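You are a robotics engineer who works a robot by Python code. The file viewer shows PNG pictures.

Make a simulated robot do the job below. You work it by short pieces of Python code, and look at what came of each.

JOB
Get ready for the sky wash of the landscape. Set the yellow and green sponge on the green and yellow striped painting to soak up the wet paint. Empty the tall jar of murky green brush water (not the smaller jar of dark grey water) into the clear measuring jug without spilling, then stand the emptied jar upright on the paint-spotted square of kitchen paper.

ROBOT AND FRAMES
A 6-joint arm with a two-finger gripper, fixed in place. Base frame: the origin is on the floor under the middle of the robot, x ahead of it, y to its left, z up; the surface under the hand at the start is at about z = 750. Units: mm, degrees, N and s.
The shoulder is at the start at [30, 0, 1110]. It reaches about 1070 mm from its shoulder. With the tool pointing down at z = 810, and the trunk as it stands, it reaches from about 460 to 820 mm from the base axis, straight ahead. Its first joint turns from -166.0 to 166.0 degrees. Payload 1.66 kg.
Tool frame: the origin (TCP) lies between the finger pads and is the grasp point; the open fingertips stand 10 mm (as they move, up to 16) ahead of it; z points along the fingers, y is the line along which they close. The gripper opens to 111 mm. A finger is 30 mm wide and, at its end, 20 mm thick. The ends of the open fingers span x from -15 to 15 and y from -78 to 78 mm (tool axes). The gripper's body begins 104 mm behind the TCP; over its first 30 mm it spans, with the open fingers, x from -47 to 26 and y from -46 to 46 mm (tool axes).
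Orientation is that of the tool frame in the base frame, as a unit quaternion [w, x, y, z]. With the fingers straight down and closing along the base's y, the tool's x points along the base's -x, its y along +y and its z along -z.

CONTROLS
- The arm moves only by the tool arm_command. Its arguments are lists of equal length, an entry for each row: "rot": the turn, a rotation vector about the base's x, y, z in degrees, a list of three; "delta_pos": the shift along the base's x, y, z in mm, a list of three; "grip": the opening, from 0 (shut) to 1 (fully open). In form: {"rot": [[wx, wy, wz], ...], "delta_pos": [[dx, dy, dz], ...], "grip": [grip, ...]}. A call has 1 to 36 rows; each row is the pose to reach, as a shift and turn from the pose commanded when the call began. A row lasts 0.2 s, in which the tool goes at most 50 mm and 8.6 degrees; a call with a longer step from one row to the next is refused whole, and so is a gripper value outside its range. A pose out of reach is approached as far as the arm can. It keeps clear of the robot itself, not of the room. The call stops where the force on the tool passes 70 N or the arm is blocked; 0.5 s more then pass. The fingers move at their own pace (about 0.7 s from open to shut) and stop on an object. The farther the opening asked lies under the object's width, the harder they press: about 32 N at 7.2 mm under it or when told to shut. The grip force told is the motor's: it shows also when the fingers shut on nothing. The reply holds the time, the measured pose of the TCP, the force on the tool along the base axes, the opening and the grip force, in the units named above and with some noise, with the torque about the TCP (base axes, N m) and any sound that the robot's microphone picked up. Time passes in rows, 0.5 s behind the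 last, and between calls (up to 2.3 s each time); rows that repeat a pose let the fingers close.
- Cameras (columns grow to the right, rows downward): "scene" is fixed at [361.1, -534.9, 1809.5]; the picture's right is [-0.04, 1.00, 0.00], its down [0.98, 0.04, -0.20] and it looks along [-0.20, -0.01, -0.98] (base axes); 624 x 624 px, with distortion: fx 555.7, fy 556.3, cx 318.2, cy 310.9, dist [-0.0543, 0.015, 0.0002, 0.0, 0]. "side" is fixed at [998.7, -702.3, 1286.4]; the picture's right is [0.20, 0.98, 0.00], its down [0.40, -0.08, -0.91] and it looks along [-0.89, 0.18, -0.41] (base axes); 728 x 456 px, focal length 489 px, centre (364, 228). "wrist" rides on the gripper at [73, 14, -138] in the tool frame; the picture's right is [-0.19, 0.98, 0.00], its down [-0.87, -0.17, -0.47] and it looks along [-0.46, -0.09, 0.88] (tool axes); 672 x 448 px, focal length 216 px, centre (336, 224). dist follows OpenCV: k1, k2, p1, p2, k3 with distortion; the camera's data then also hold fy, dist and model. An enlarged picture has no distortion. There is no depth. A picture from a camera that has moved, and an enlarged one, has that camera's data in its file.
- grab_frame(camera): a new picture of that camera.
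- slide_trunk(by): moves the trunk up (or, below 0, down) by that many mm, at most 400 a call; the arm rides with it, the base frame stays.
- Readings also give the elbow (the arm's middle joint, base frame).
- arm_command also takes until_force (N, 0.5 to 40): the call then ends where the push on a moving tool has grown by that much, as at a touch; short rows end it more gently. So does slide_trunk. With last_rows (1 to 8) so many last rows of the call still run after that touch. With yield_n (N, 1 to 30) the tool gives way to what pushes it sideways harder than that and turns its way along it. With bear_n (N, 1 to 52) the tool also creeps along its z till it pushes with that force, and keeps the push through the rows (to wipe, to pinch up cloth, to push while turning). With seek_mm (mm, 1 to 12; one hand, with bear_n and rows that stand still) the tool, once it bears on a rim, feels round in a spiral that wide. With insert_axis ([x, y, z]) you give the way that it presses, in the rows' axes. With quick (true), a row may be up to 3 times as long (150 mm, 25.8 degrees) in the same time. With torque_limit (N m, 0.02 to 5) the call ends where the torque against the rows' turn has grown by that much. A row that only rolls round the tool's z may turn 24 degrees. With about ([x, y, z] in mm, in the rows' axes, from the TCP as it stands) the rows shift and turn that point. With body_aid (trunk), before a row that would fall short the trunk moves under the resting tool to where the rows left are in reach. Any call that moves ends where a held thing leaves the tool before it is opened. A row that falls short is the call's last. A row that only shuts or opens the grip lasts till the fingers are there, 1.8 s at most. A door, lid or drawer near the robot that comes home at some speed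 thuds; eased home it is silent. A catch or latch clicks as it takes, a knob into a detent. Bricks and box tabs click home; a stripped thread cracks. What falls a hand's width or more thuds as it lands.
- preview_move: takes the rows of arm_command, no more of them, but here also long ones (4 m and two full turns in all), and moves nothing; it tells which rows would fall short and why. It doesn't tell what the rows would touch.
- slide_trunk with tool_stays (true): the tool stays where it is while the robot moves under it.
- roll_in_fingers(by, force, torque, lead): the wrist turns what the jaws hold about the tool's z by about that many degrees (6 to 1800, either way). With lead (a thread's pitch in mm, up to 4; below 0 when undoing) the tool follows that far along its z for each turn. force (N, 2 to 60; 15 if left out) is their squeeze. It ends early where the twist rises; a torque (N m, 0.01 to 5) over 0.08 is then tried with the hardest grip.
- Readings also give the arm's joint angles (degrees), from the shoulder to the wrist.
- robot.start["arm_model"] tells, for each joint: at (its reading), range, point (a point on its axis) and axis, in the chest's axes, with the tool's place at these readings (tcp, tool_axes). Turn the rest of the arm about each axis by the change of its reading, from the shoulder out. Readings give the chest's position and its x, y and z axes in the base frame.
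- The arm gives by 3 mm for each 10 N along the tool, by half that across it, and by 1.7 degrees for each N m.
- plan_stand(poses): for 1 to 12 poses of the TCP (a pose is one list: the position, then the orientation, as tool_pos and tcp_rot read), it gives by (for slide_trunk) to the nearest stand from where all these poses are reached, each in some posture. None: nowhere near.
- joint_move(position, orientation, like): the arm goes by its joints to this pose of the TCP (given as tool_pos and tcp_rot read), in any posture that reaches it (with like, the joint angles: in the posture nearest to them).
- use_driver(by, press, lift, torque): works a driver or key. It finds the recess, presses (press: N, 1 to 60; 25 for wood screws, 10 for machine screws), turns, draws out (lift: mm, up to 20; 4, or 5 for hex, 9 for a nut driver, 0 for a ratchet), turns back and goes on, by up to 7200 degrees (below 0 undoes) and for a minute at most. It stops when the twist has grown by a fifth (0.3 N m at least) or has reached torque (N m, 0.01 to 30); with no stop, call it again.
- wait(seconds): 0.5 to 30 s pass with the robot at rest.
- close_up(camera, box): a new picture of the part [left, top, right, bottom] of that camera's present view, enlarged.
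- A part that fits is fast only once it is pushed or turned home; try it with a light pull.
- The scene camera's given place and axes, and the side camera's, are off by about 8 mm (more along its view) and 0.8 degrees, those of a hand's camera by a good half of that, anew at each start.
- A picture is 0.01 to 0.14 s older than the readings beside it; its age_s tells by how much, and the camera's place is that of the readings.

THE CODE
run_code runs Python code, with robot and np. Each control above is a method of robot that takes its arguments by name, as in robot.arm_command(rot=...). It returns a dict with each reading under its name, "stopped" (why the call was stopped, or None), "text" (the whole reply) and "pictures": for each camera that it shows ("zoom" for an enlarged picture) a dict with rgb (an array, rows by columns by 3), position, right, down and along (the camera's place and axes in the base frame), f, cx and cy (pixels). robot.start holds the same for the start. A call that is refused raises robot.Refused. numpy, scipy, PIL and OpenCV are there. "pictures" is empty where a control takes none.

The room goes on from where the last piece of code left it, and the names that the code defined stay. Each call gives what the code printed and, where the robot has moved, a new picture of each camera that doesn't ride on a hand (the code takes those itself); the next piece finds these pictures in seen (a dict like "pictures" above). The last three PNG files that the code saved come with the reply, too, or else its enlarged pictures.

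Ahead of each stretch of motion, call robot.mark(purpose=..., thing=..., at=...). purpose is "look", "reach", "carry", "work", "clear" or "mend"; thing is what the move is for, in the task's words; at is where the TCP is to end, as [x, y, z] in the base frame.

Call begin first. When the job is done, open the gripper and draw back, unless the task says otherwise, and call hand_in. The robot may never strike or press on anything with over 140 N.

Request:
begin()

```text
The code runs in /workdir/runs/start0.
clock: 0.0
tool_pos: [-14.1, -510.2, 1226.0]
tcp_rot: [0.0, 0.0, 1.0, 0.0]
wrist_force: [0.2, 0.8, 0.1]
ft_torque: [0.04, -0.01, 0.0]
opening: 110.6
grip_force: 0.0
joint angles: [94.9, 10.2, 0.0, 90.5, 0.0, 90.0, -94.9]
elbow: [25.7, -66.7, 1476.0]
trunk travel left (down, up): [-107.0, 483.0]
chest position: [-0.0, 1.0, 1110.0]
chest axes: [[1.0, -0.0004, 0.0], [0.0004, 1.0, 0.0], [0.0, 0.0, 1.0]]
at 0 s; pictures: scene, side
```

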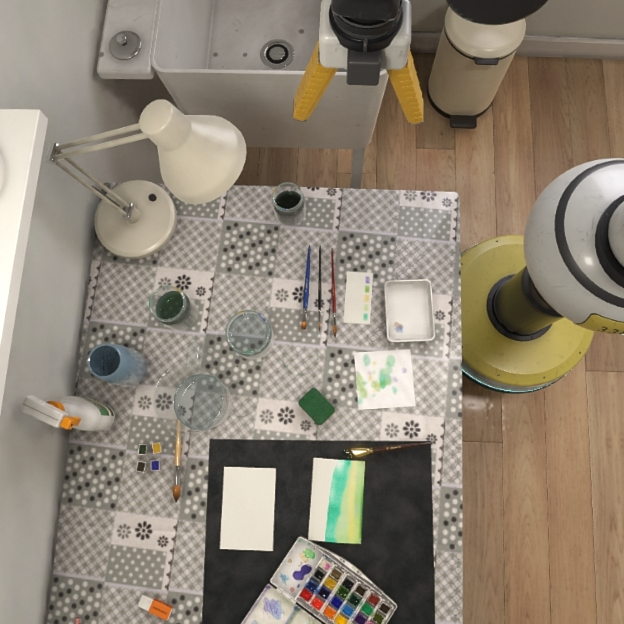

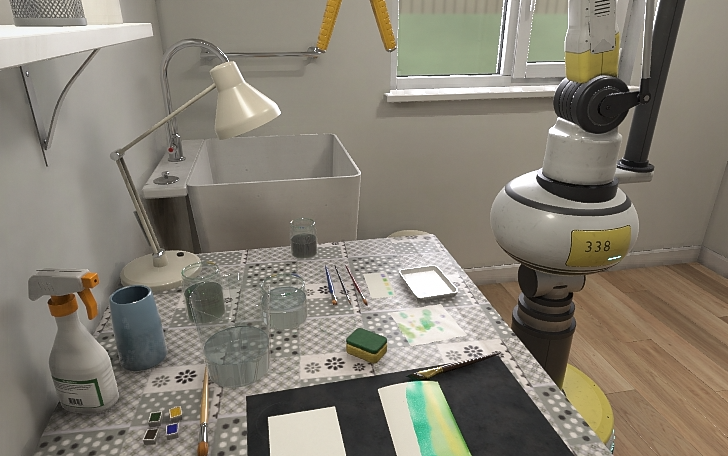

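```python
from PIL import Image
import cv2, json
print(robot.start.keys())
for k,v in robot.start.items():
    if k not in('pictures',): print(k, v)
for k,p in robot.start['pictures'].items():
    print(k,{a:b for a,b in p.items() if a!='rgb'})
z1=robot.close_up(camera='side',box=[160,230,330,400])
z2=robot.close_up(camera='scene',box=[130,270,290,440])
print(z1['text']); print({a:b for a,b in z1['pictures']['zoom'].items() if a!='rgb'})
```

```text
dict_keys(['stopped', 'text', 'clock', 'tool_pos', 'tcp_rot', 'wrist_force', 'ft_torque', 'opening', 'grip_force', 'joint angles', 'elbow', 'trunk travel left (down, up)', 'chest position', 'chest axes', 'pictures', 'arm_model'])
stopped None
text clock: 0.0
tool_pos: [-14.1, -510.2, 1226.0]
tcp_rot: [0.0, 0.0, 1.0, 0.0]
wrist_force: [0.2, 0.8, 0.1]
ft_torque: [0.04, -0.01, 0.0]
opening: 110.6
grip_force: 0.0
joint angles: [94.9, 10.2, 0.0, 90.5, 0.0, 90.0, -94.9]
elbow: [25.7, -66.7, 1476.0]
trunk travel left (down, up): [-107.0, 483.0]
chest position: [-0.0, 1.0, 1110.0]
chest axes: [[1.0, -0.0004, 0.0], [0.0004, 1.0, 0.0], [0.0, 0.0, 1.0]]
clock 0.0
tool_pos [-14.1, -510.2, 1226.0]
tcp_rot [0.0, 0.0, 1.0, 0.0]
wrist_force [0.2, 0.8, 0.1]
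ft_torque [0.04, -0.01, 0.0]
opening 110.6
grip_force 0.0
joint angles [94.9, 10.2, 0.0, 90.5, 0.0, 90.0, -94.9]
elbow [25.7, -66.7, 1476.0]
trunk travel left (down, up) [-107.0, 483.0]
chest position [-0.0, 1.0, 1110.0]
chest axes [[1.0, -0.0004, 0.0], [0.0004, 1.0, 0.0], [0.0, 0.0, 1.0]]
arm_model {'at': [94.94, 10.18, 0.0, 90.49, -0.01, 90.0, -94.92], 'range': [[-164.0, 164.0], [-52.0, 84.0], [0.0, 0.0], [28.0, 167.0], [-164.0, 164.0], [-115.0, 115.0], [-172.0, 172.0]], 'point': [[30.0, 0.0, -167.5], [30.0, 0.0, 0.0], [28.3, -19.8, 110.6], [24.3, -66.0, 368.5], [-5.5, -410.3, 365.5], [-14.1, -509.9, 365.5], [-14.1, -509.9, 300.5]], 'axis': [[0.0, 0.0, -1.0], [0.0, 0.0, 0.0], [0.0, 0.0, 0.0], [0.0, 0.0, 0.0], [-0.0861, -0.9963, 0.0], [0.9963, -0.0861, -0.0001], [-0.0001, 0.0, -1.0]], 'slides': [False, False, False, False, False, False, False], 'tcp': [-14.1, -509.9, 115.7], 'tool_axes': [[-1.0, 0.0005, 0.0001], [0.0005, 1.0, 0.0], [-0.0001, 0.0, -1.0]]}
scene {'position': array([ 361.1, -534.9, 1809.5]), 'right': array([-0.0373,  0.9993,  0.    ]), 'down': array([ 0.9798,  0.0366, -0.1965]), 'along': array([-0.1963, -0.0073, -0.9805]), 'f': 555.7, 'cx': 318.2, 'cy': 310.9, 'fy': 556.3, 'dist': array([-0.0543,  0.015 ,  0.0002,  0.    ,  0.    ]), 'model': 'radial', 'age_s': 0.015}
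wrist {'position': array([ -87.6, -496.1, 1363.7]), 'right': array([0.1915, 0.9814, 0.0013]), 'down': array([ 0.8659, -0.1697,  0.4706]), 'along': array([ 0.462 , -0.089 , -0.8824]), 'f': 216.3, 'cx': 336.0, 'cy': 224.0, 'age_s': 0.043}
side {'position': array([ 998.7, -702.3, 1286.4]), 'right': array([0.2016, 0.9795, 0.    ]), 'down': array([ 0.3996, -0.0822, -0.913 ]), 'along': array([-0.8943,  0.1841, -0.4079]), 'f': 488.6, 'cx': 364.0, 'cy': 228.0, 'age_s': 0.029}
2.68 times; it has an f, cx and cy of its own
{'position': array([ 998.7, -702.3, 1286.4]), 'right': array([0.2016, 0.9795, 0.    ]), 'down': array([ 0.3996, -0.0822, -0.913 ]), 'along': array([-0.8943,  0.1841, -0.4079]), 'f': 1310.5, 'cx': 683.2, 'cy': -5.4, 'age_s': 0.029}
at 0 s; pictures: 002_zoom.png, 003_zoom.png
```

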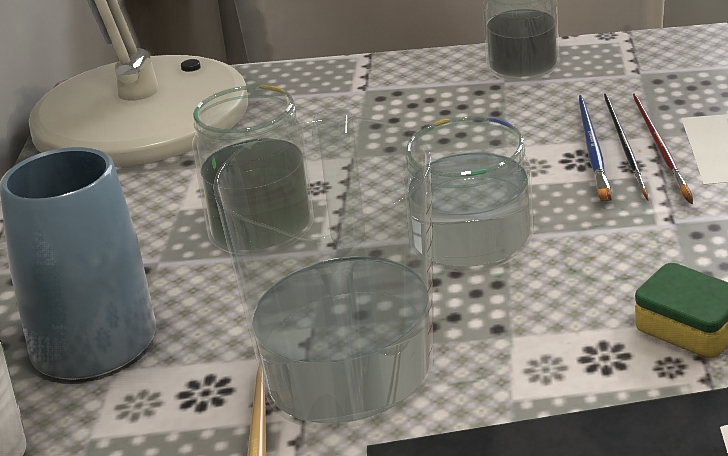

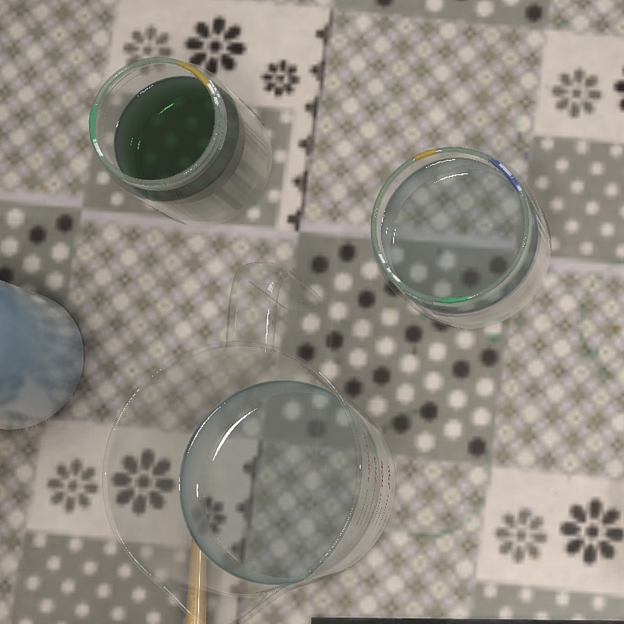

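```python
def ray(p,u,v):
    f=p['f']; fy=p.get('fy',f)
    x=(u-p['cx'])/f; y=(v-p['cy'])/fy
    if 'dist' in p and p['dist'] is not None:
        pts=cv2.undistortPoints(np.array([[[u,v]]],float),np.array([[f,0,p['cx']],[0,fy,p['cy']],[0,0,1]]),np.array(p['dist']))
        x,y=pts[0,0]
    d=np.array(p['right'])*x+np.array(p['down'])*y+np.array(p['along'])
    return np.array(p['position'],float),d/np.linalg.norm(d)
def onz(p,u,v,z):
    o,d=ray(p,u,v); return o+d*(z-o[2])/d[2]
def proj(p,P):
    P=np.atleast_2d(np.array(P,float))-p['position']
    x=P@p['right']/(P@p['along']); y=P@p['down']/(P@p['along'])
    if 'dist' in p and p['dist'] is not None:
        k1,k2,p1,p2,k3=p['dist']; r2=x*x+y*y; s=1+k1*r2+k2*r2*r2+k3*r2**3
        x,y=x*s+2*p1*x*y+p2*(r2+2*x*x), y*s+p1*(r2+2*y*y)+2*p2*x*y
    return np.stack([p['cx']+p['f']*x,p['cy']+p.get('fy',p['f'])*y],1)
def tri(*rs):
    A=np.zeros((3,3));b=np.zeros(3)
    for o,d in rs:
        M=np.eye(3)-np.outer(d,d);A+=M;b+=M@o
    P=np.linalg.solve(A,b)
    return P,[np.linalg.norm(np.cross(P-o,d)) for o,d in rs]
def zoom(cam,box):
    return robot.close_up(camera=cam,box=box)['pictures']['zoom']
def save(p,name,scale=1):
    im=Image.fromarray(np.asarray(p['rgb'] if isinstance(p,dict) else p).astype(np.uint8))
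    if scale!=1: im=im.resize((int(im.width*scale),int(im.height*scale)),Image.LANCZOS)
    im.save(name)
S=robot.start['pictures']
zj_side=zoom('side',[165,245,295,395])
zj_scene=zoom('scene',[140,325,260,445])
save(zj_side,'a.png',1.5);save(zj_scene,'b.png',1.5);save(S['wrist'],'c.png',1.5)
```

```text
at 0 s; pictures: a.png, b.png, c.png
```

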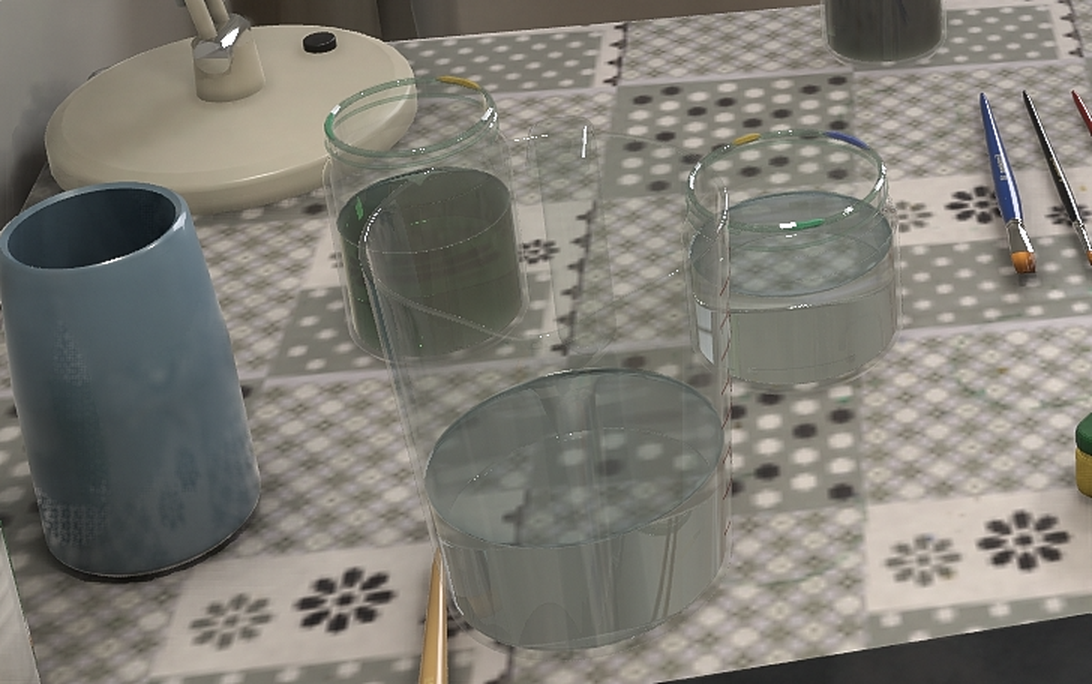

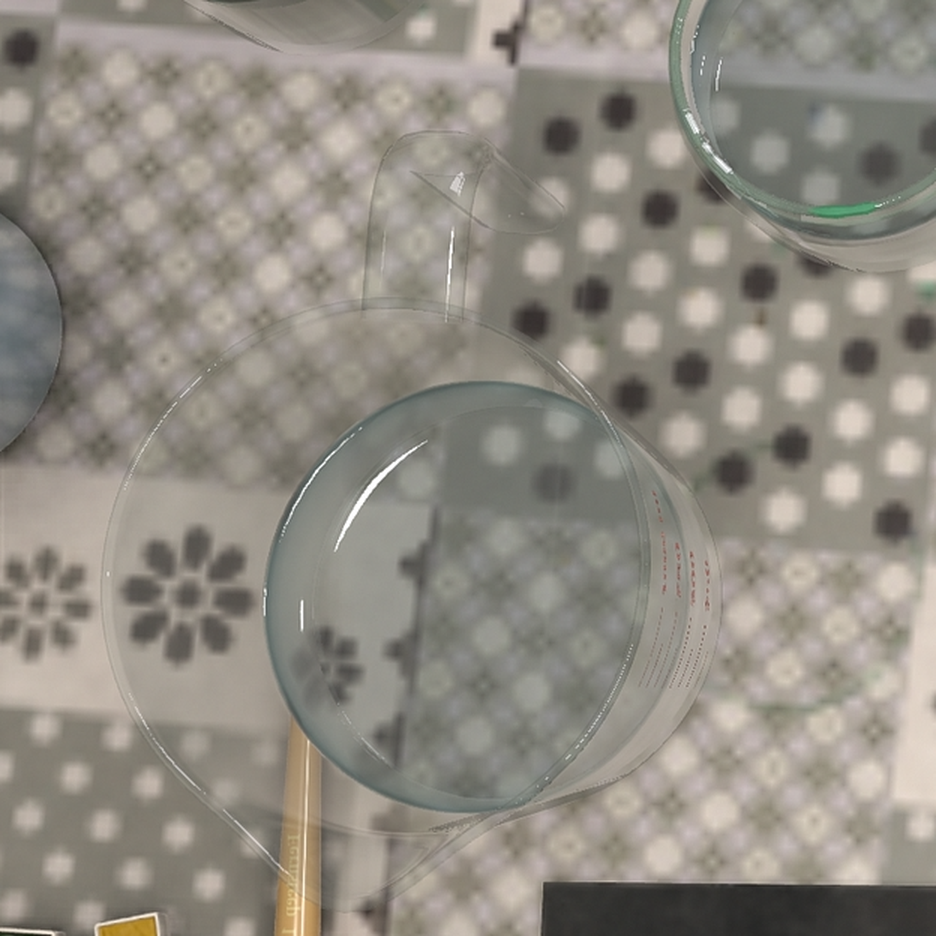

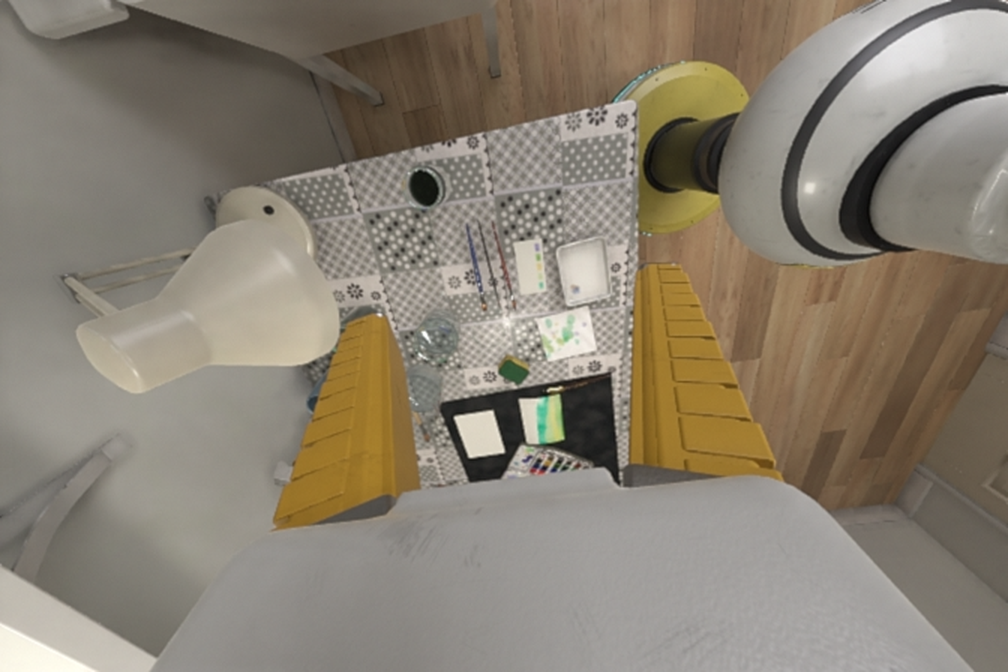

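```python
zs_scene=zoom('scene',[280,335,440,495])
zs_side=zoom('side',[325,285,495,400])
zp_scene=zoom('scene',[200,420,380,600])
save(zs_scene,'a.png',1.5);save(zs_side,'b.png',1.5);save(zp_scene,'c.png',1.5)
```

```text
at 0 s; pictures: a.png, b.png, c.png
```

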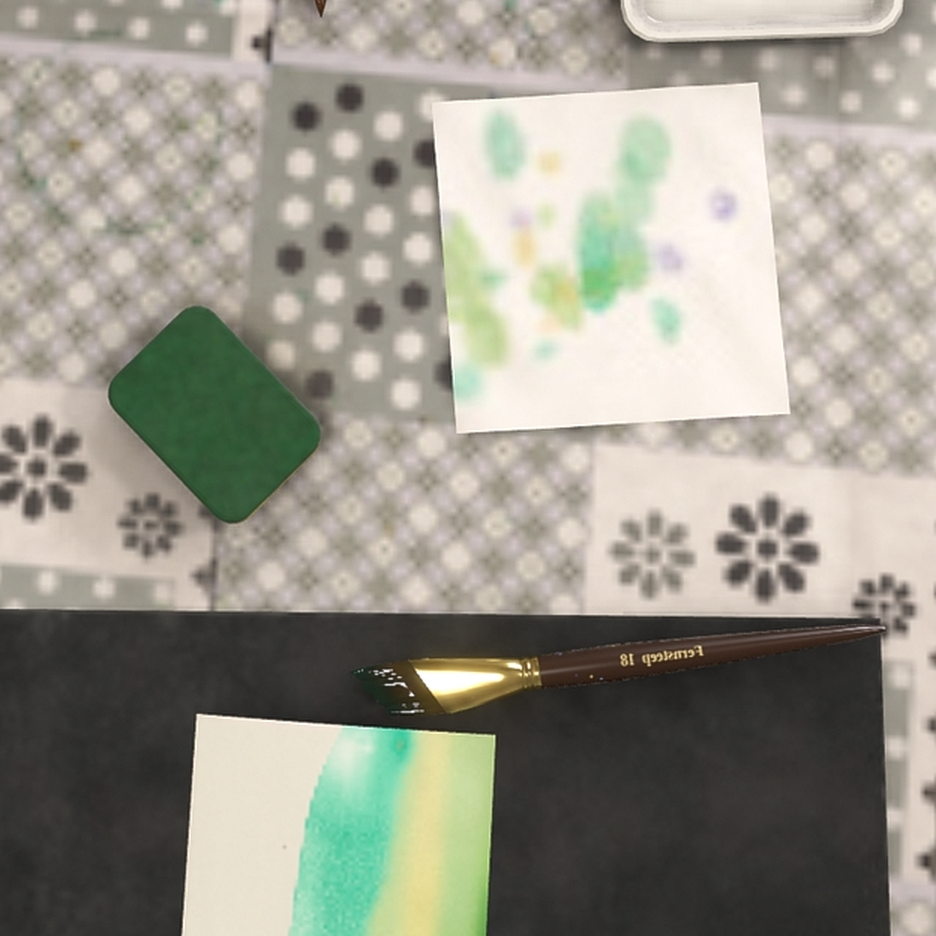

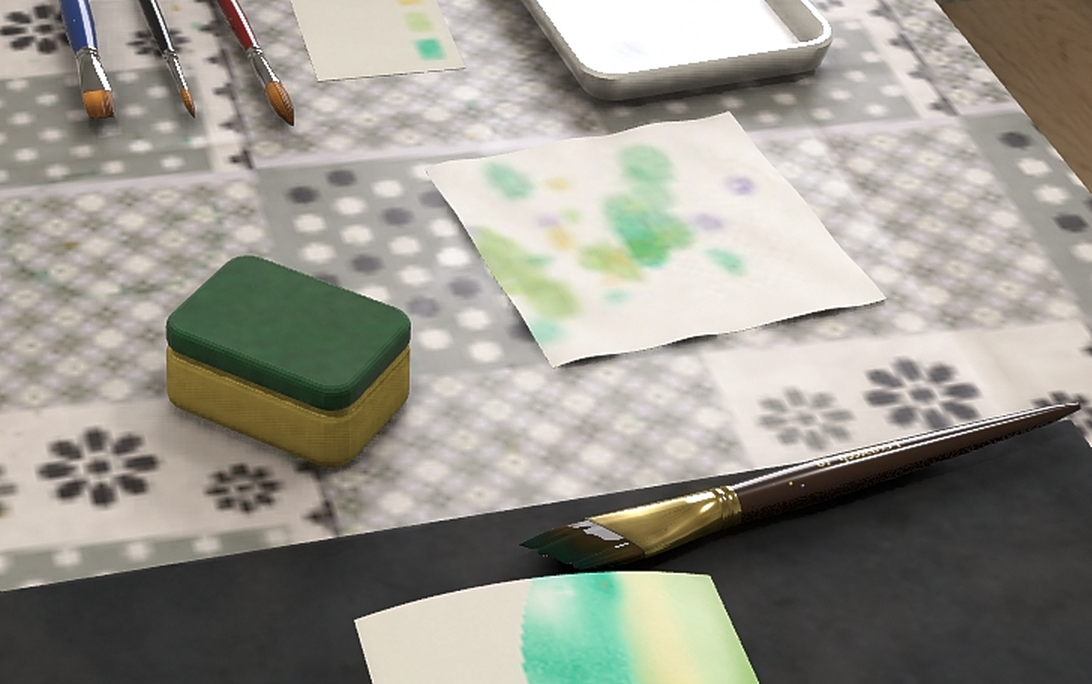

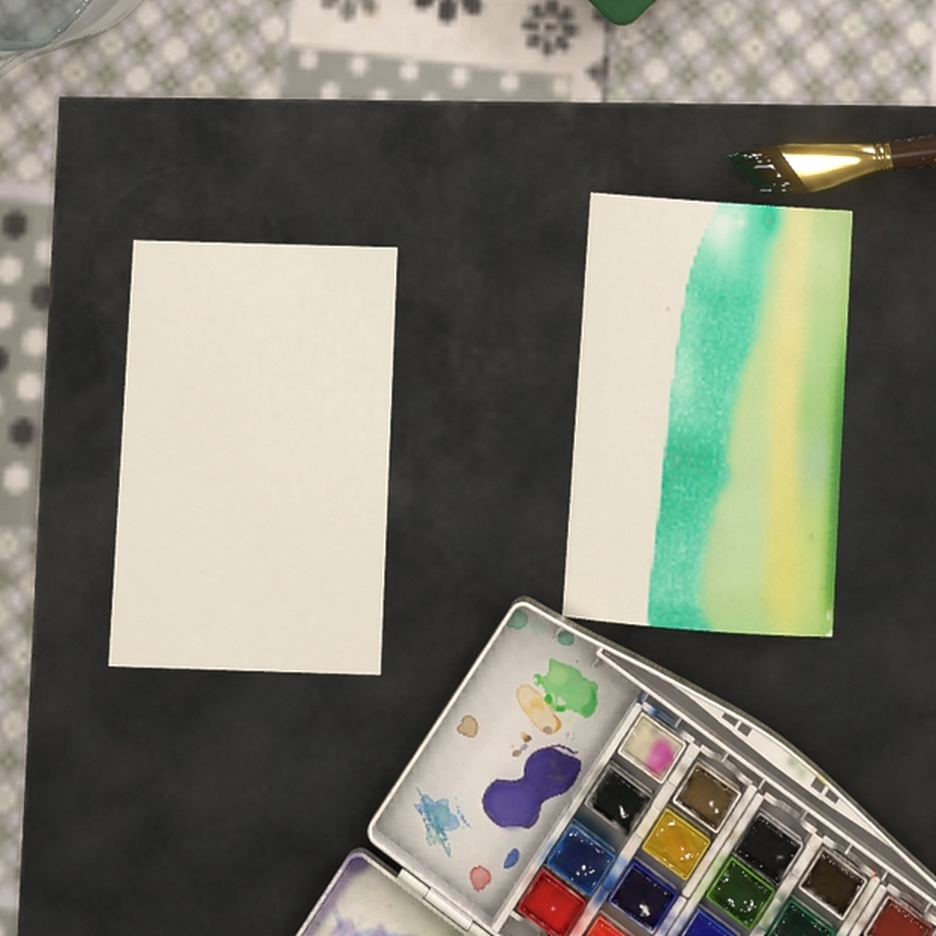

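```python
pairs={'kp_tl':((432,102),(425,167)),'kp_tr':((757,83),(731,112)),'kp_br':((790,413),(886,299)),'kp_bl':((457,433),(553,366)),
'flowerL':((38,468),(99,466)),'flowerS':((150,526),(242,487)),'flowerR':((767,548),(921,393)),'flowerG':((652,553),(805,417)),
'paint_tl':((197,714),(354,620)),'paint_tr':((496,735),(711,575)),'purple':((722,205),(739,185)),'dot':((349,98),(341,177)),'dot2':((306,116),(302,194))}
for k,(a,b) in pairs.items():
    r1=ray(zs_scene,a[0]/1.5,a[1]/1.5); r2=ray(zs_side,b[0]/1.5,b[1]/1.5)
    P,e=tri(r1,r2)
    print(k,P.round(1),np.round(e,1),onz(zs_scene,a[0]/1.5,a[1]/1.5,750).round(1),onz(zs_side,b[0]/1.5,b[1]/1.5,750).round(1))
zw=zoom('wrist',[250,100,450,320])
save(zw,'a.png',2)
print({a:b for a,b in zw.items() if a!='rgb'})
```

```text
kp_tl [ 224.7 -480.9  745.9] [10.7 10.7] [ 227.7 -470.8  750. ] [ 228.4 -493.   750. ]
kp_tr [ 214.1 -372.4  746.7] [9.7 9.7] [ 217.4 -363.6  750. ] [ 217.5 -384.2  750. ]
kp_br [ 321.3 -361.   745.8] [9.8 9.8] [ 324.7 -352.4  750. ] [ 325.1 -373.5  750. ]
kp_bl [ 332.2 -469.7  745.5] [10.4 10.4] [ 335.1 -460.1  750. ] [ 335.8 -481.8  750. ]
flowerL [ 349.2 -606.7  744.6] [11.5 11.5] [ 351.3 -595.1  750. ] [ 352.9 -618.8  750. ]
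flowerS [ 366.  -569.2  744.8] [11.2 11.2] [ 368.2 -558.1  750. ] [ 369.6 -581.4  750. ]
flowerR [ 364.5 -368.   744.7] [9.7 9.7] [ 367.8 -359.6  750. ] [ 369.2 -381.1  750. ]
flowerG [ 367.7 -405.1  744.3] [9.7 9.7] [ 370.7 -396.6  750. ] [ 372.6 -417.9  750. ]
paint_tl [ 424.  -551.2  745.6] [10.7 10.7] [ 426.2 -540.7  750. ] [ 426.3 -562.8  750. ]
paint_tr [ 426.4 -454.5  745.8] [9.8 9.8] [ 429.2 -445.5  750. ] [ 429.  -466.1  750. ]
purple [ 254.8 -383.9  746. ] [10.1 10.1] [ 258.2 -374.8  750. ] [ 258.7 -396.4  750. ]
dot [ 224.4 -508.8  745.5] [11. 11.] [ 227.4 -498.2  750. ] [ 228.4 -521.   750. ]
dot2 [ 230.9 -523.   745.2] [11.2 11.2] [ 233.9 -512.2  750. ] [ 235.2 -535.4  750. ]
{'position': array([ -87.6, -496.1, 1363.7]), 'right': array([0.1915, 0.9814, 0.0013]), 'down': array([ 0.8659, -0.1697,  0.4706]), 'along': array([ 0.462 , -0.089 , -0.8824]), 'f': 440.4, 'cx': 307.5, 'cy': 252.5, 'age_s': 0.043}
at 0 s; pictures: a.png
```

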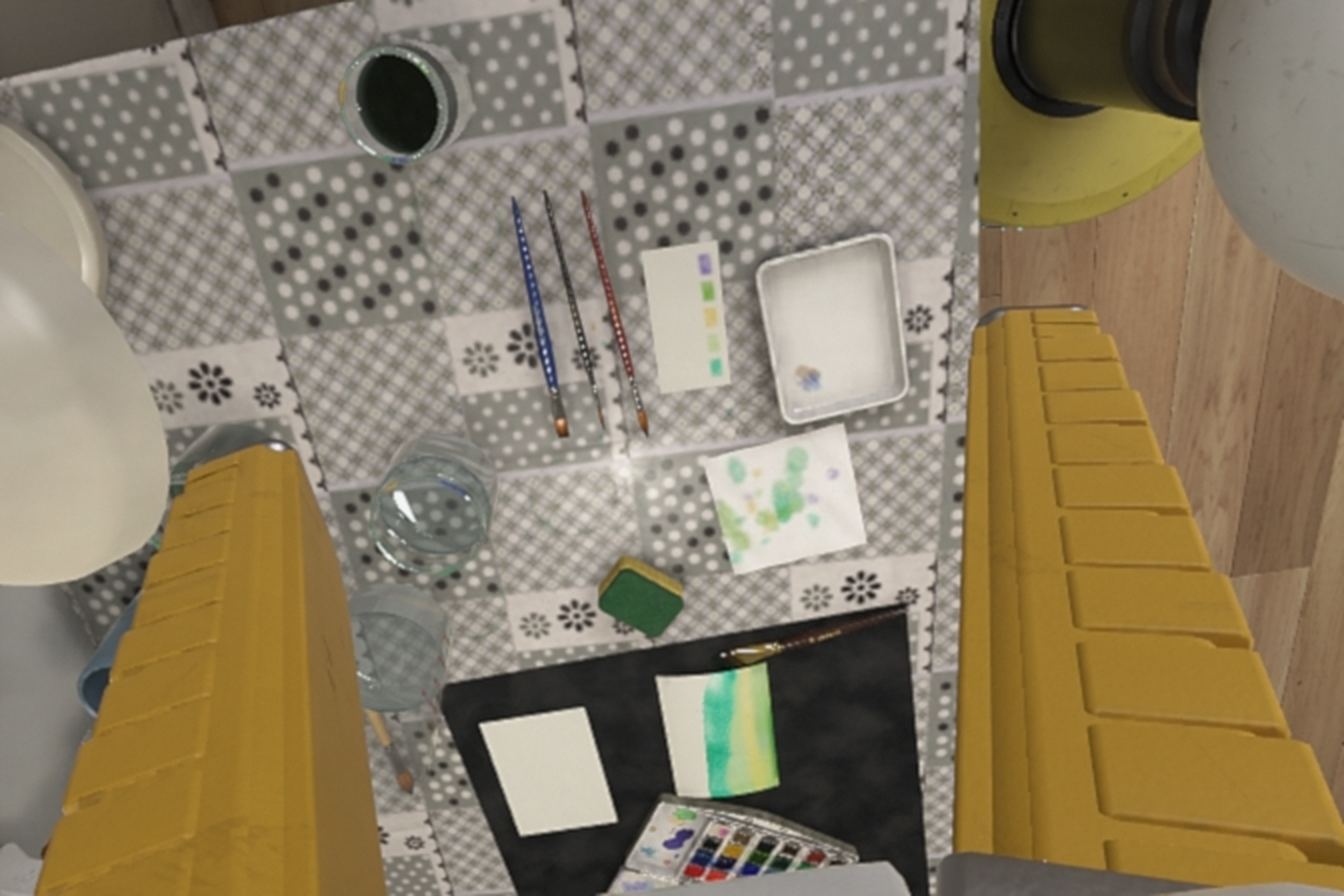

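```python
wp={'kp_tl':(704,459),'kp_tr':(843,422),'kp_br':(866,543),'kp_bl':(735,574),'flowerL':(576,615),'flowerR':(861,587),'flowerG':(816,597),'paint_tl':(656,676),'paint_tr':(767,662),'purple':(833,473)}
for k,a in wp.items(): print(k,onz(zw,a[0]/2,a[1]/2,750).round(1))
zg_scene=zoom('scene',[280,0,440,160]); zg_side=zoom('side',[300,0,410,70])
save(zg_scene,'a.png',1.5);save(zg_side,'b.png',1.5)
T=np.array(robot.start['tool_pos'])
for s in(-1,1):
  for yy in (55.3,78):
    for xx in (-15,15):
      P=T+[xx,s*yy,-10]; print(P,(proj(zg_scene,P)*1.5).round(),(proj(zg_side,P)*1.5).round(),(proj(zw,P)*2).round())
```

```text
kp_tl [ 207.5 -483.2  750. ]
kp_tr [ 197.2 -376.2  750. ]
kp_br [ 306.9 -365.5  750. ]
kp_bl [ 316.  -473.3  750. ]
flowerL [ 330.9 -610.6  750. ]
flowerR [ 348.8 -372.1  750. ]
flowerG [ 351.6 -409.7  750. ]
paint_tl [ 408.2 -555.3  750. ]
paint_tr [ 411.6 -457.6  750. ]
purple [ 238.6 -386.9  750. ]
[ -29.1 -565.5 1216. ] [[150. 518.]] [[275. 473.]] [[307. 467.]]
[ 9.000e-01 -5.655e+02  1.216e+03] [[143. 648.]] [[295. 484.]] [[360. 599.]]
[ -29.1 -588.2 1216. ] [[ 41. 514.]] [[164. 475.]] [[193. 488.]]
[ 9.000e-01 -5.882e+02  1.216e+03] [[ 34. 645.]] [[181. 486.]] [[254. 617.]]
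[ -29.1 -454.9 1216. ] [[679. 536.]] [[803. 465.]] [[910. 357.]]
[ 9.000e-01 -4.549e+02  1.216e+03] [[678. 666.]] [[837. 476.]] [[916. 506.]]
[ -29.1 -432.2 1216. ] [[788. 539.]] [[908. 464.]] [[1043.  333.]]
[ 9.000e-01 -4.322e+02  1.216e+03] [[787. 670.]] [[946. 474.]] [[1038.  485.]]
at 0 s; pictures: a.png, b.png
```

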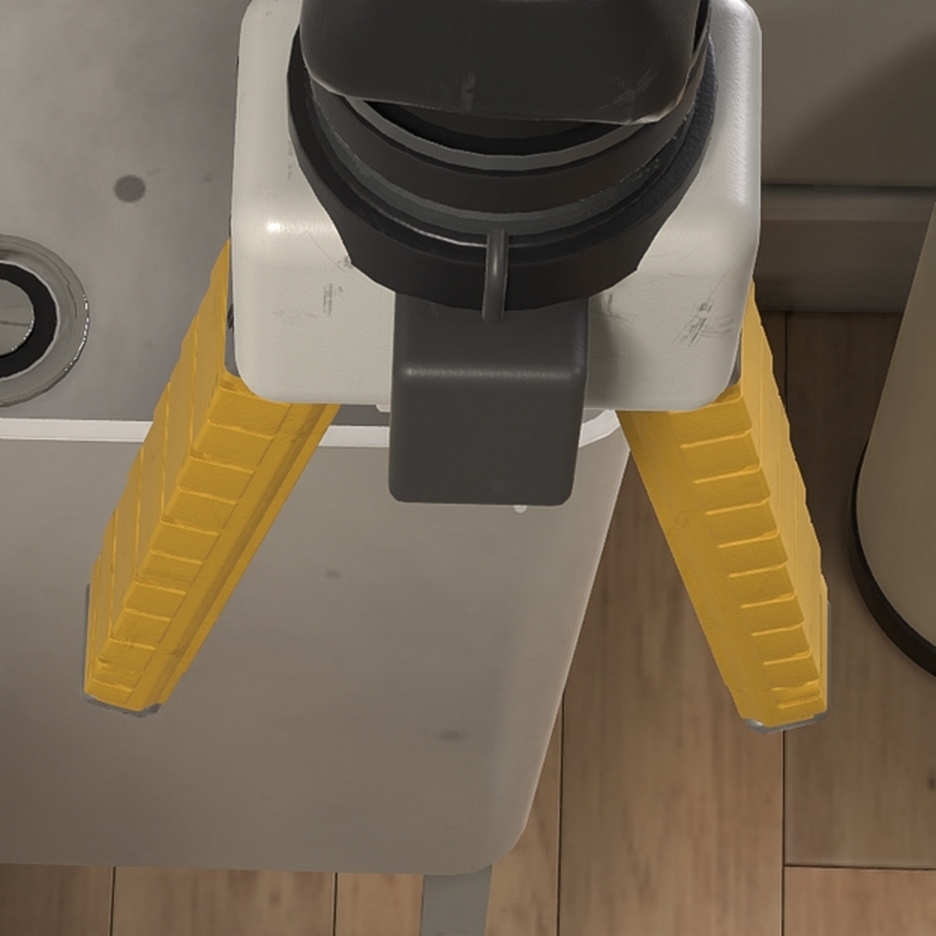

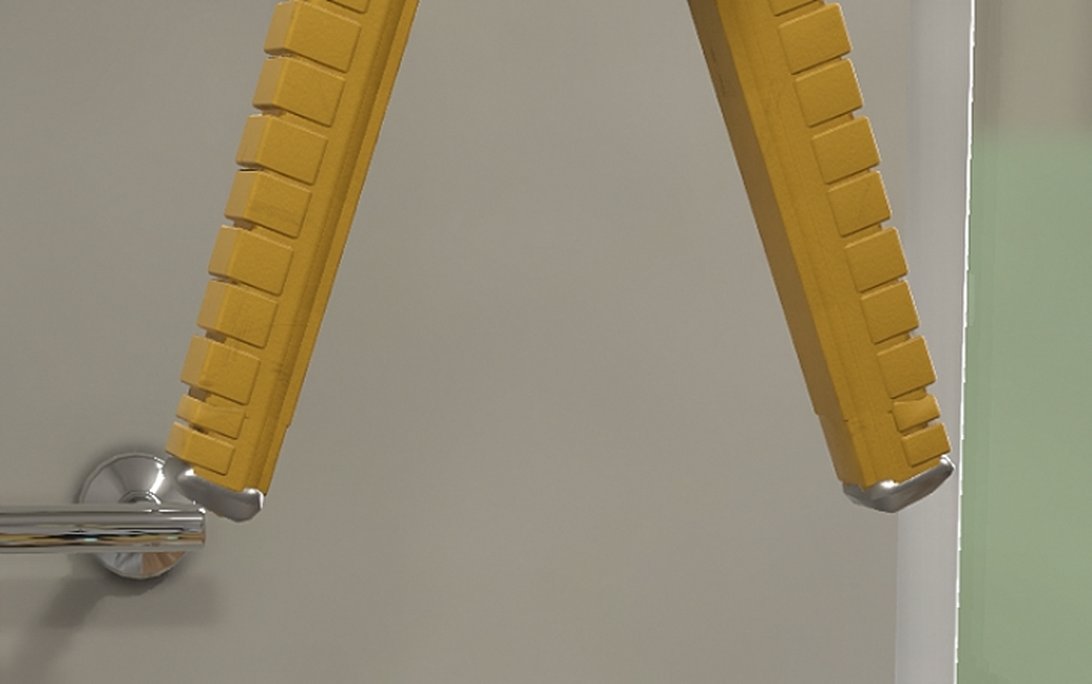

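```python
from scipy.spatial.transform import Rotation as Rot
from scipy.optimize import least_squares
def ortho(p,z=750,x0=-100,x1=750,y0=-1020,y1=-240,res=1.0):
    xs=np.arange(x0,x1,res); ys=np.arange(y0,y1,res)
    X,Y=np.meshgrid(xs,ys,indexing='ij')
    P=np.stack([X.ravel(),Y.ravel(),np.full(X.size,z)],1)
    uv=proj(p,P).reshape(len(xs),len(ys),2).astype(np.float32)
    dep=((P-p['position'])@p['along']).reshape(len(xs),len(ys))
    uv[dep<=0]=-100
    return cv2.remap(np.asarray(p['rgb']).astype(np.uint8),uv[...,0]-0.5,uv[...,1]-0.5,cv2.INTER_LINEAR)
zt_side=zoom('side',[90,200,560,456]); zt_scene=zoom('scene',[60,170,480,590])
o1=ortho(zt_scene);o2=ortho(zt_side);o3=ortho(zw)
save(o1,'a.png');save(o2,'b.png');save(o3,'c.png')
```

```text
at 0 s; pictures: a.png, b.png, c.png
```

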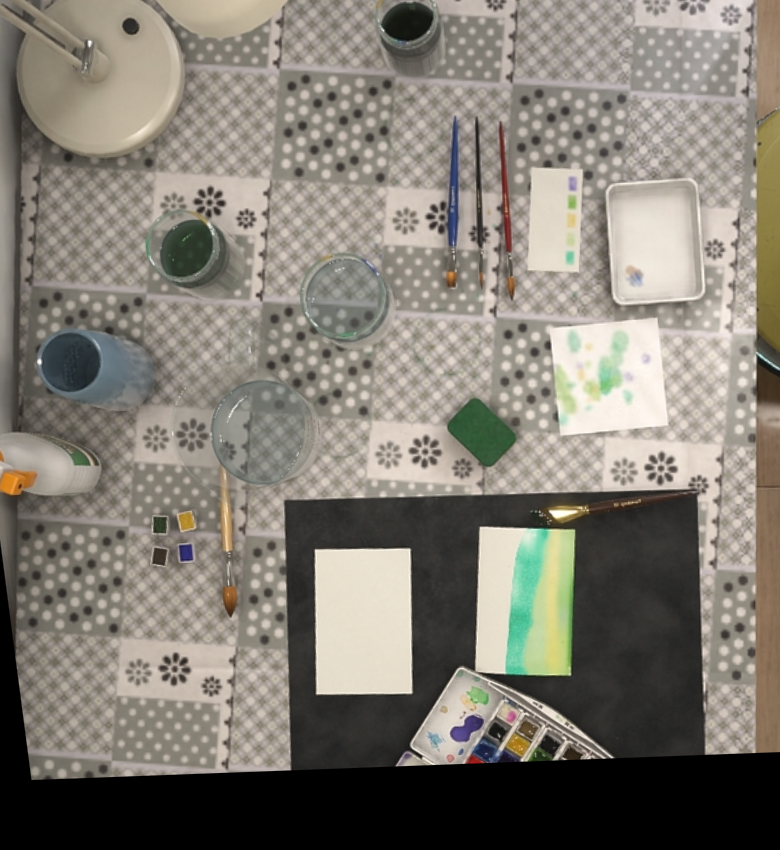

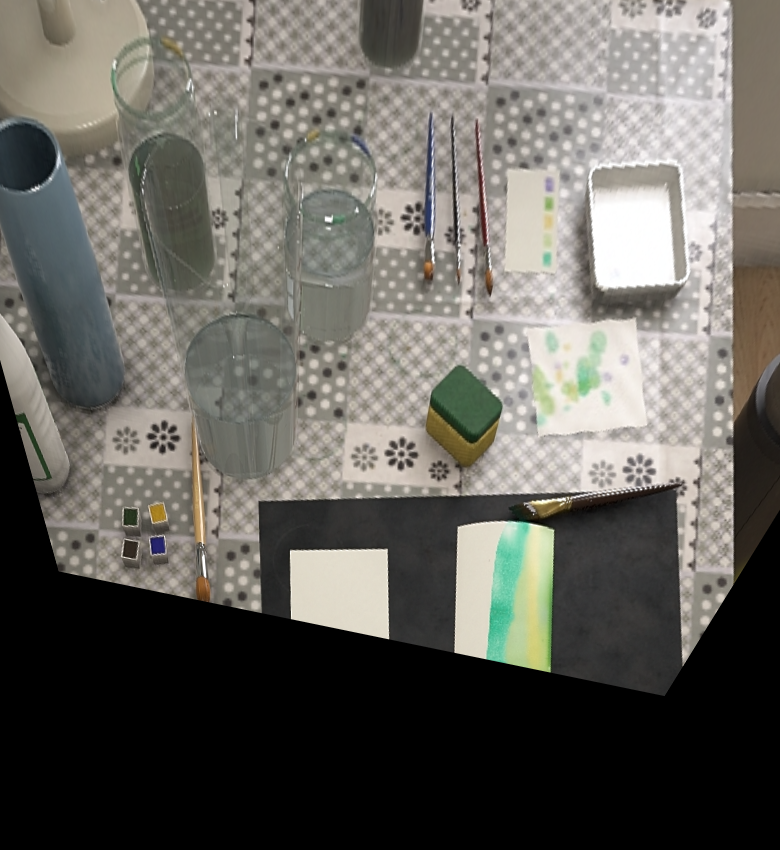

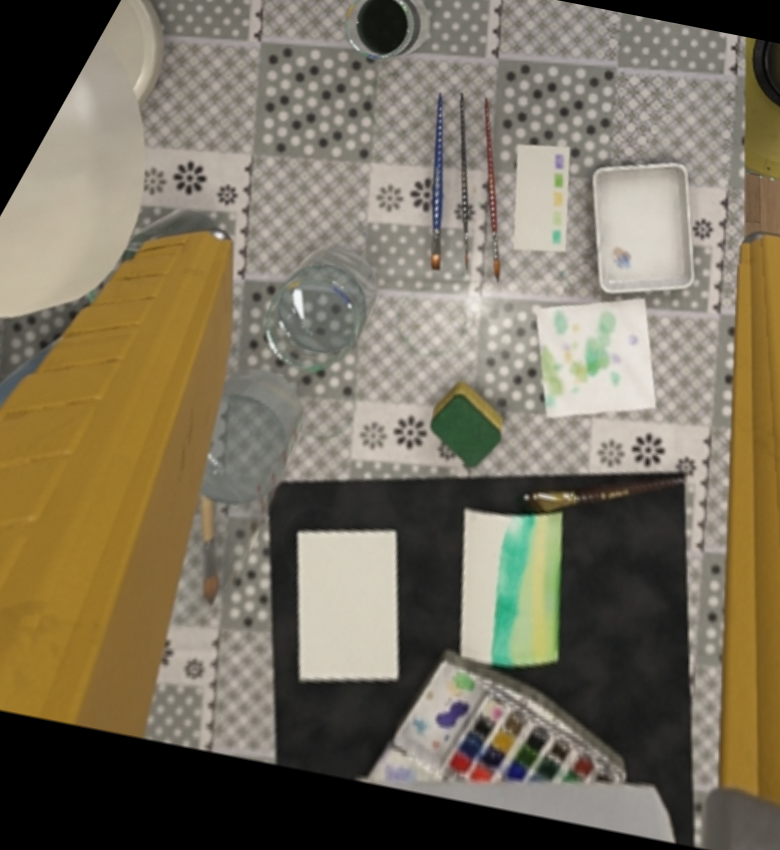

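```python
def gray(o):
    g=cv2.cvtColor(o,cv2.COLOR_RGB2GRAY).astype(np.float32); return cv2.GaussianBlur(g,(0,0),1.2)
def match(g1,g2,r,c,dr,dc,h=20,s=7):
    if r-h<0 or c-h<0 or r+dr-h-s<0 or c+dc-h-s<0: return None
    t=g1[r-h:r+h+1,c-h:c+h+1]; w=g2[r+dr-h-s:r+dr+h+s+1,c+dc-h-s:c+dc+h+s+1]
    if t.shape!=(2*h+1,)*2 or w.shape!=(2*h+2*s+1,)*2 or t.std()<8 or w.min()<1: return None
    m=cv2.matchTemplate(w,t,cv2.TM_CCOEFF_NORMED); i,j=np.unravel_index(m.argmax(),m.shape)
    if m[i,j]<0.85 or i in(0,2*s) or j in(0,2*s): return None
    a=m[i-1,j]-2*m[i,j]+m[i+1,j]; b=m[i,j-1]-2*m[i,j]+m[i,j+1]
    if a>-0.012 or b>-0.012: return None
    return r+dr+i-s+0.5*(m[i-1,j]-m[i+1,j])/a, c+dc+j-s+0.5*(m[i,j-1]-m[i,j+1])/b
g1,g2,g3=gray(o1),gray(o2),gray(o3)
# mask of non-table things in scene ortho
mask=np.ones(g1.shape,np.uint8)
for (c0,r0,c1,r1) in [(0,0,290,40),(0,0,188,160),(372,0,445,78),(145,208,248,295),(298,252,395,350),(440,112,520,302),(602,175,710,310),(35,325,160,412),(0,430,105,498),(170,320,322,495),(445,396,518,468),(215,460,242,618),(148,508,198,570),(525,488,702,528),(472,524,578,680),(390,662,630,850),(0,0,25,850),(752,0,780,850),(0,750,780,850),(548,316,670,437),(283,490,708,850)]:
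    mask[r0:r1,c0:c1]=0
feats=[(r,c) for r in range(25,760,22) for c in range(25,760,22) if mask[r-18:r+19,c-18:c+19].all()]
def o2w(r,c,z=750): return np.array([-100+r,-1020+c,z],float)
obs=[] # (feature idx, camname, picture, uv)
for i,(r,c) in enumerate(feats):
    for g,p,n,(dr,dc) in((g2,zt_side,'side',(0,-24)),(g3,zw,'wrist',(-21,-15))):
        m=match(g1,g,r,c,dr,dc,h=18)
        if m: obs.append((i,n,p,proj(p,o2w(*m))[0]))
print(len(feats),sum(o[1]=='side' for o in obs),sum(o[1]=='wrist' for o in obs))
uv_sc=np.array([proj(zt_scene,o2w(r,c))[0] for r,c in feats])
def corr(p,v):
    # v: 3 shift + 3 rot(deg) in camera axes
    A=np.stack([p['right'],p['down'],p['along']],1)
    B=A@Rot.from_rotvec(np.radians(v[3:6])).as_matrix()
    q=dict(p); q['position']=np.array(p['position'])+A@v[:3]; q['right'],q['down'],q['along']=B.T
    return q
def onz_many(p,uv,z):
    d=np.outer((uv[:,0]-p['cx'])/p['f'],p['right'])+np.outer((uv[:,1]-p['cy'])/p['f'],p['down'])+p['along']
    return p['position']+d*((z-p['position'][2])/d[:,2])[:,None]
fs_sc=np.array([[(150,646),(762,662)],[(184,591),(739,605)],[(219,534),(718,546)],[(255,473),(692,480)]])/1.5
fs_si=np.array([[(261,351),(877,344)],[(293,241),(845,236)],[(326,130),(812,126)],[(361,15),(778,14)]])/1.5
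extra=[]
def resid(v,ztab=(750,3)):
    cv={'scene':v[0:6],'side':v[6:12],'wrist':v[12:18]}; z=v[18]
    R=[v[0:6]/[5,5,8,.5,.5,.5],v[6:12]/[5,5,8,.5,.5,.5],v[12:18]/[3,3,4,.3,.3,.3],[(z-ztab[0])/ztab[1]]]
    P=onz_many(corr(zt_scene,cv['scene']),uv_sc,z)
    groups={}
    for i,n,p,uv in obs: groups.setdefault(id(p),[n,p,[],[]]); groups[id(p)][2].append(i); groups[id(p)][3].append(uv)
    for n,p,ii,uv in groups.values():
        Q=onz_many(corr(p,cv[n]),np.array(uv),z)
        e=((Q-P[ii])[:,:2]).ravel()/0.7
        R.append(np.sign(e)*np.sqrt(np.log1p(e*e)))
    for k in range(4):
        x,y,zz=v[19+3*k:22+3*k]
        PP=np.array([T+[x,-y,zz],T+[x,y,zz]])
        R.append((proj(corr(zg_scene,cv['scene']),PP)-fs_sc[k]).ravel()/2.5)
        R.append((proj(corr(zg_side,cv['side']),PP)-fs_si[k]).ravel()/2)
    R.append([(v[19]-13)/3])
    PP=np.array([T+[0,-62,-10],T+[0,62,-10]])
    R.append((proj(corr(zg_side,cv['side']),PP)[:,1]-np.array([518,511])/1.5)/8)
    for f in extra: R.append(f(cv,z))
    return np.concatenate([np.ravel(r) for r in R])
v0=np.zeros(31); v0[18]=750; v0[19:]=[13,60,20,13,55,40,13,48,60,13,42,80]
sol=least_squares(resid,v0); V=sol.x
print(V[:18].reshape(3,6).round(2),V[18],V[19:].reshape(4,3).round(1),sol.cost)
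print(np.sqrt(np.diag(np.linalg.inv(sol.jac.T@sol.jac)))[:19].round(2))
def C(p,n): return corr(p,{'scene':V[0:6],'side':V[6:12],'wrist':V[12:18]}[n])
for k,(a,b) in pairs.items():
    P,e=tri(ray(C(zs_scene,'scene'),a[0]/1.5,a[1]/1.5),ray(C(zs_side,'side'),b[0]/1.5,b[1]/1.5)); print(k,P.round(1),np.round(e,1))
```

```text
345 177 202
[[  5.9   -1.71 -17.07   0.88  -1.39   0.17]
 [ -2.22  -2.16   9.68   0.41   0.06  -0.02]
 [ -3.14   3.92  -1.53  -0.09  -0.22  -0.19]] 750.3743240621465 [[12.1 62.  20.2]
 [12.2 54.9 40. ]
 [12.5 47.8 59.7]
 [12.8 40.6 79.7]] 28.418295593091003
[1.13 2.19 3.48 0.07 0.05 0.15 2.71 1.81 4.46 0.02 0.14 0.06 0.72 1.85
 1.88 0.03 0.08 0.14 2.22]
kp_tl [ 211.5 -490.6  751.4] [0.2 0.2]
kp_tr [ 201.4 -382.   752.3] [0.5 0.5]
kp_br [ 309.8 -371.1  751.8] [0. 0.]
kp_bl [ 320.5 -479.8  751.6] [0.1 0.1]
flowerL [ 337.  -617.   750.7] [0.1 0.1]
flowerS [ 354.2 -579.4  751. ] [0.1 0.1]
flowerR [ 353.4 -378.3  751. ] [0. 0.]
flowerG [ 356.5 -415.4  750.7] [0.2 0.2]
paint_tl [ 413.  -561.4  752.4] [0. 0.]
paint_tr [ 415.7 -464.9  752.5] [0.2 0.2]
purple [ 242.5 -393.7  751.7] [0.1 0.1]
dot [ 211.  -518.6  751. ] [0.1 0.1]
dot2 [ 217.6 -532.9  750.7] [0. 0.]
at 0 s; pictures: none, as the robot has not moved
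```

```python
zk_scene=zoom('scene',[125,255,229,359]); zk_side=zoom('side',[165,252,245,332]); zl_side=zoom('side',[0,0,330,300]); zl_scene=zoom('scene',[0,70,280,350])
save(zk_scene,'a.png',1.5);save(zk_side,'b.png',2);save(zl_side,'c.png',1.5)
```

```text
at 0 s; pictures: a.png, b.png, c.png
```

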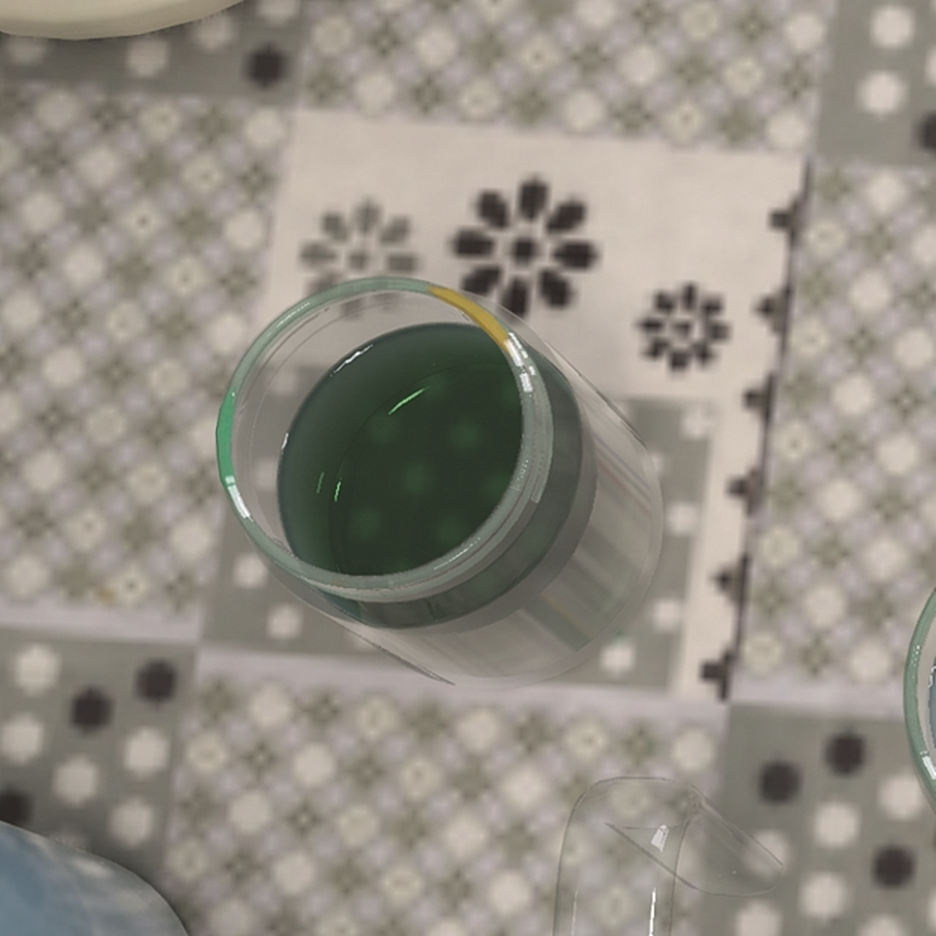

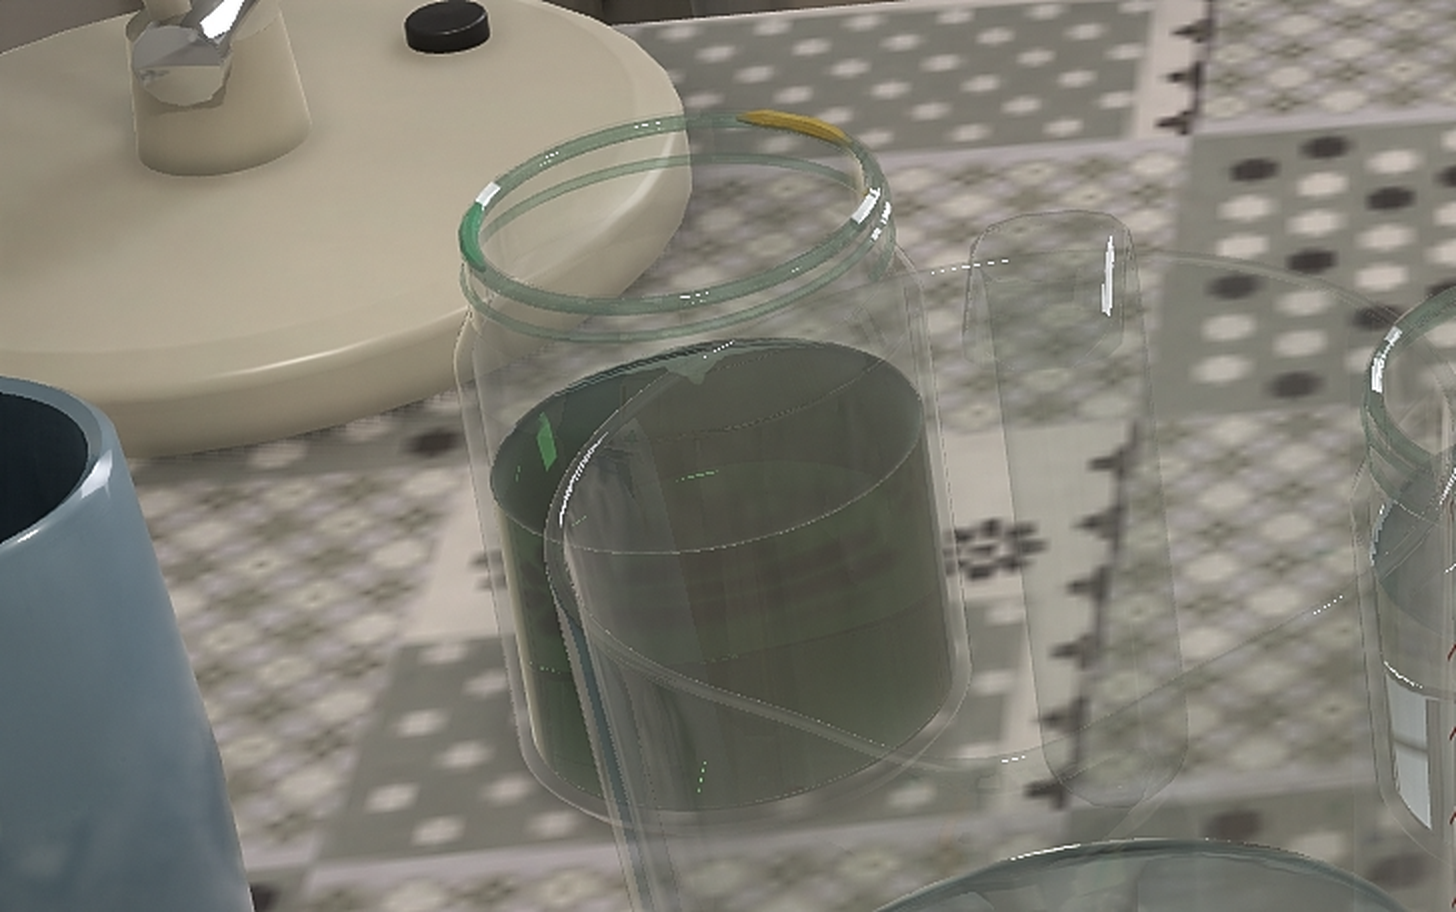

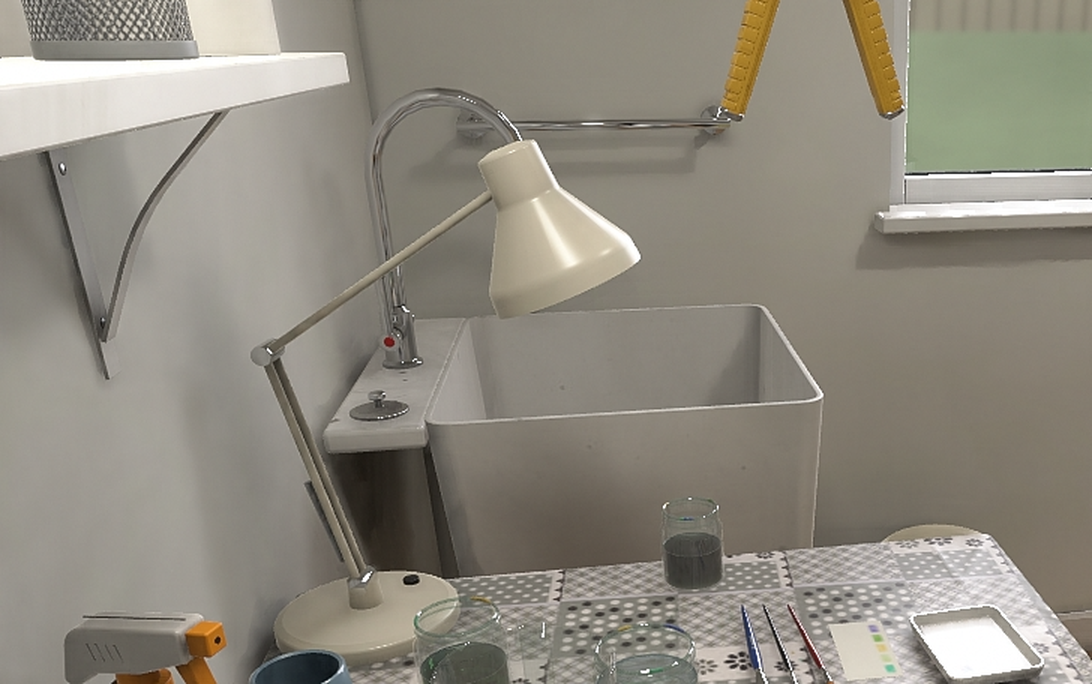

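```python
save(zl_scene,'d.png',1.5)
zr_side=zoom('side',[180,255,280,335]); save(zr_side,'e.png',2)
zr2=zoom('side',[470,0,728,300]); save(zr2,'f.png',1.5)
```

```text
at 0 s; pictures: d.png, e.png, f.png
```

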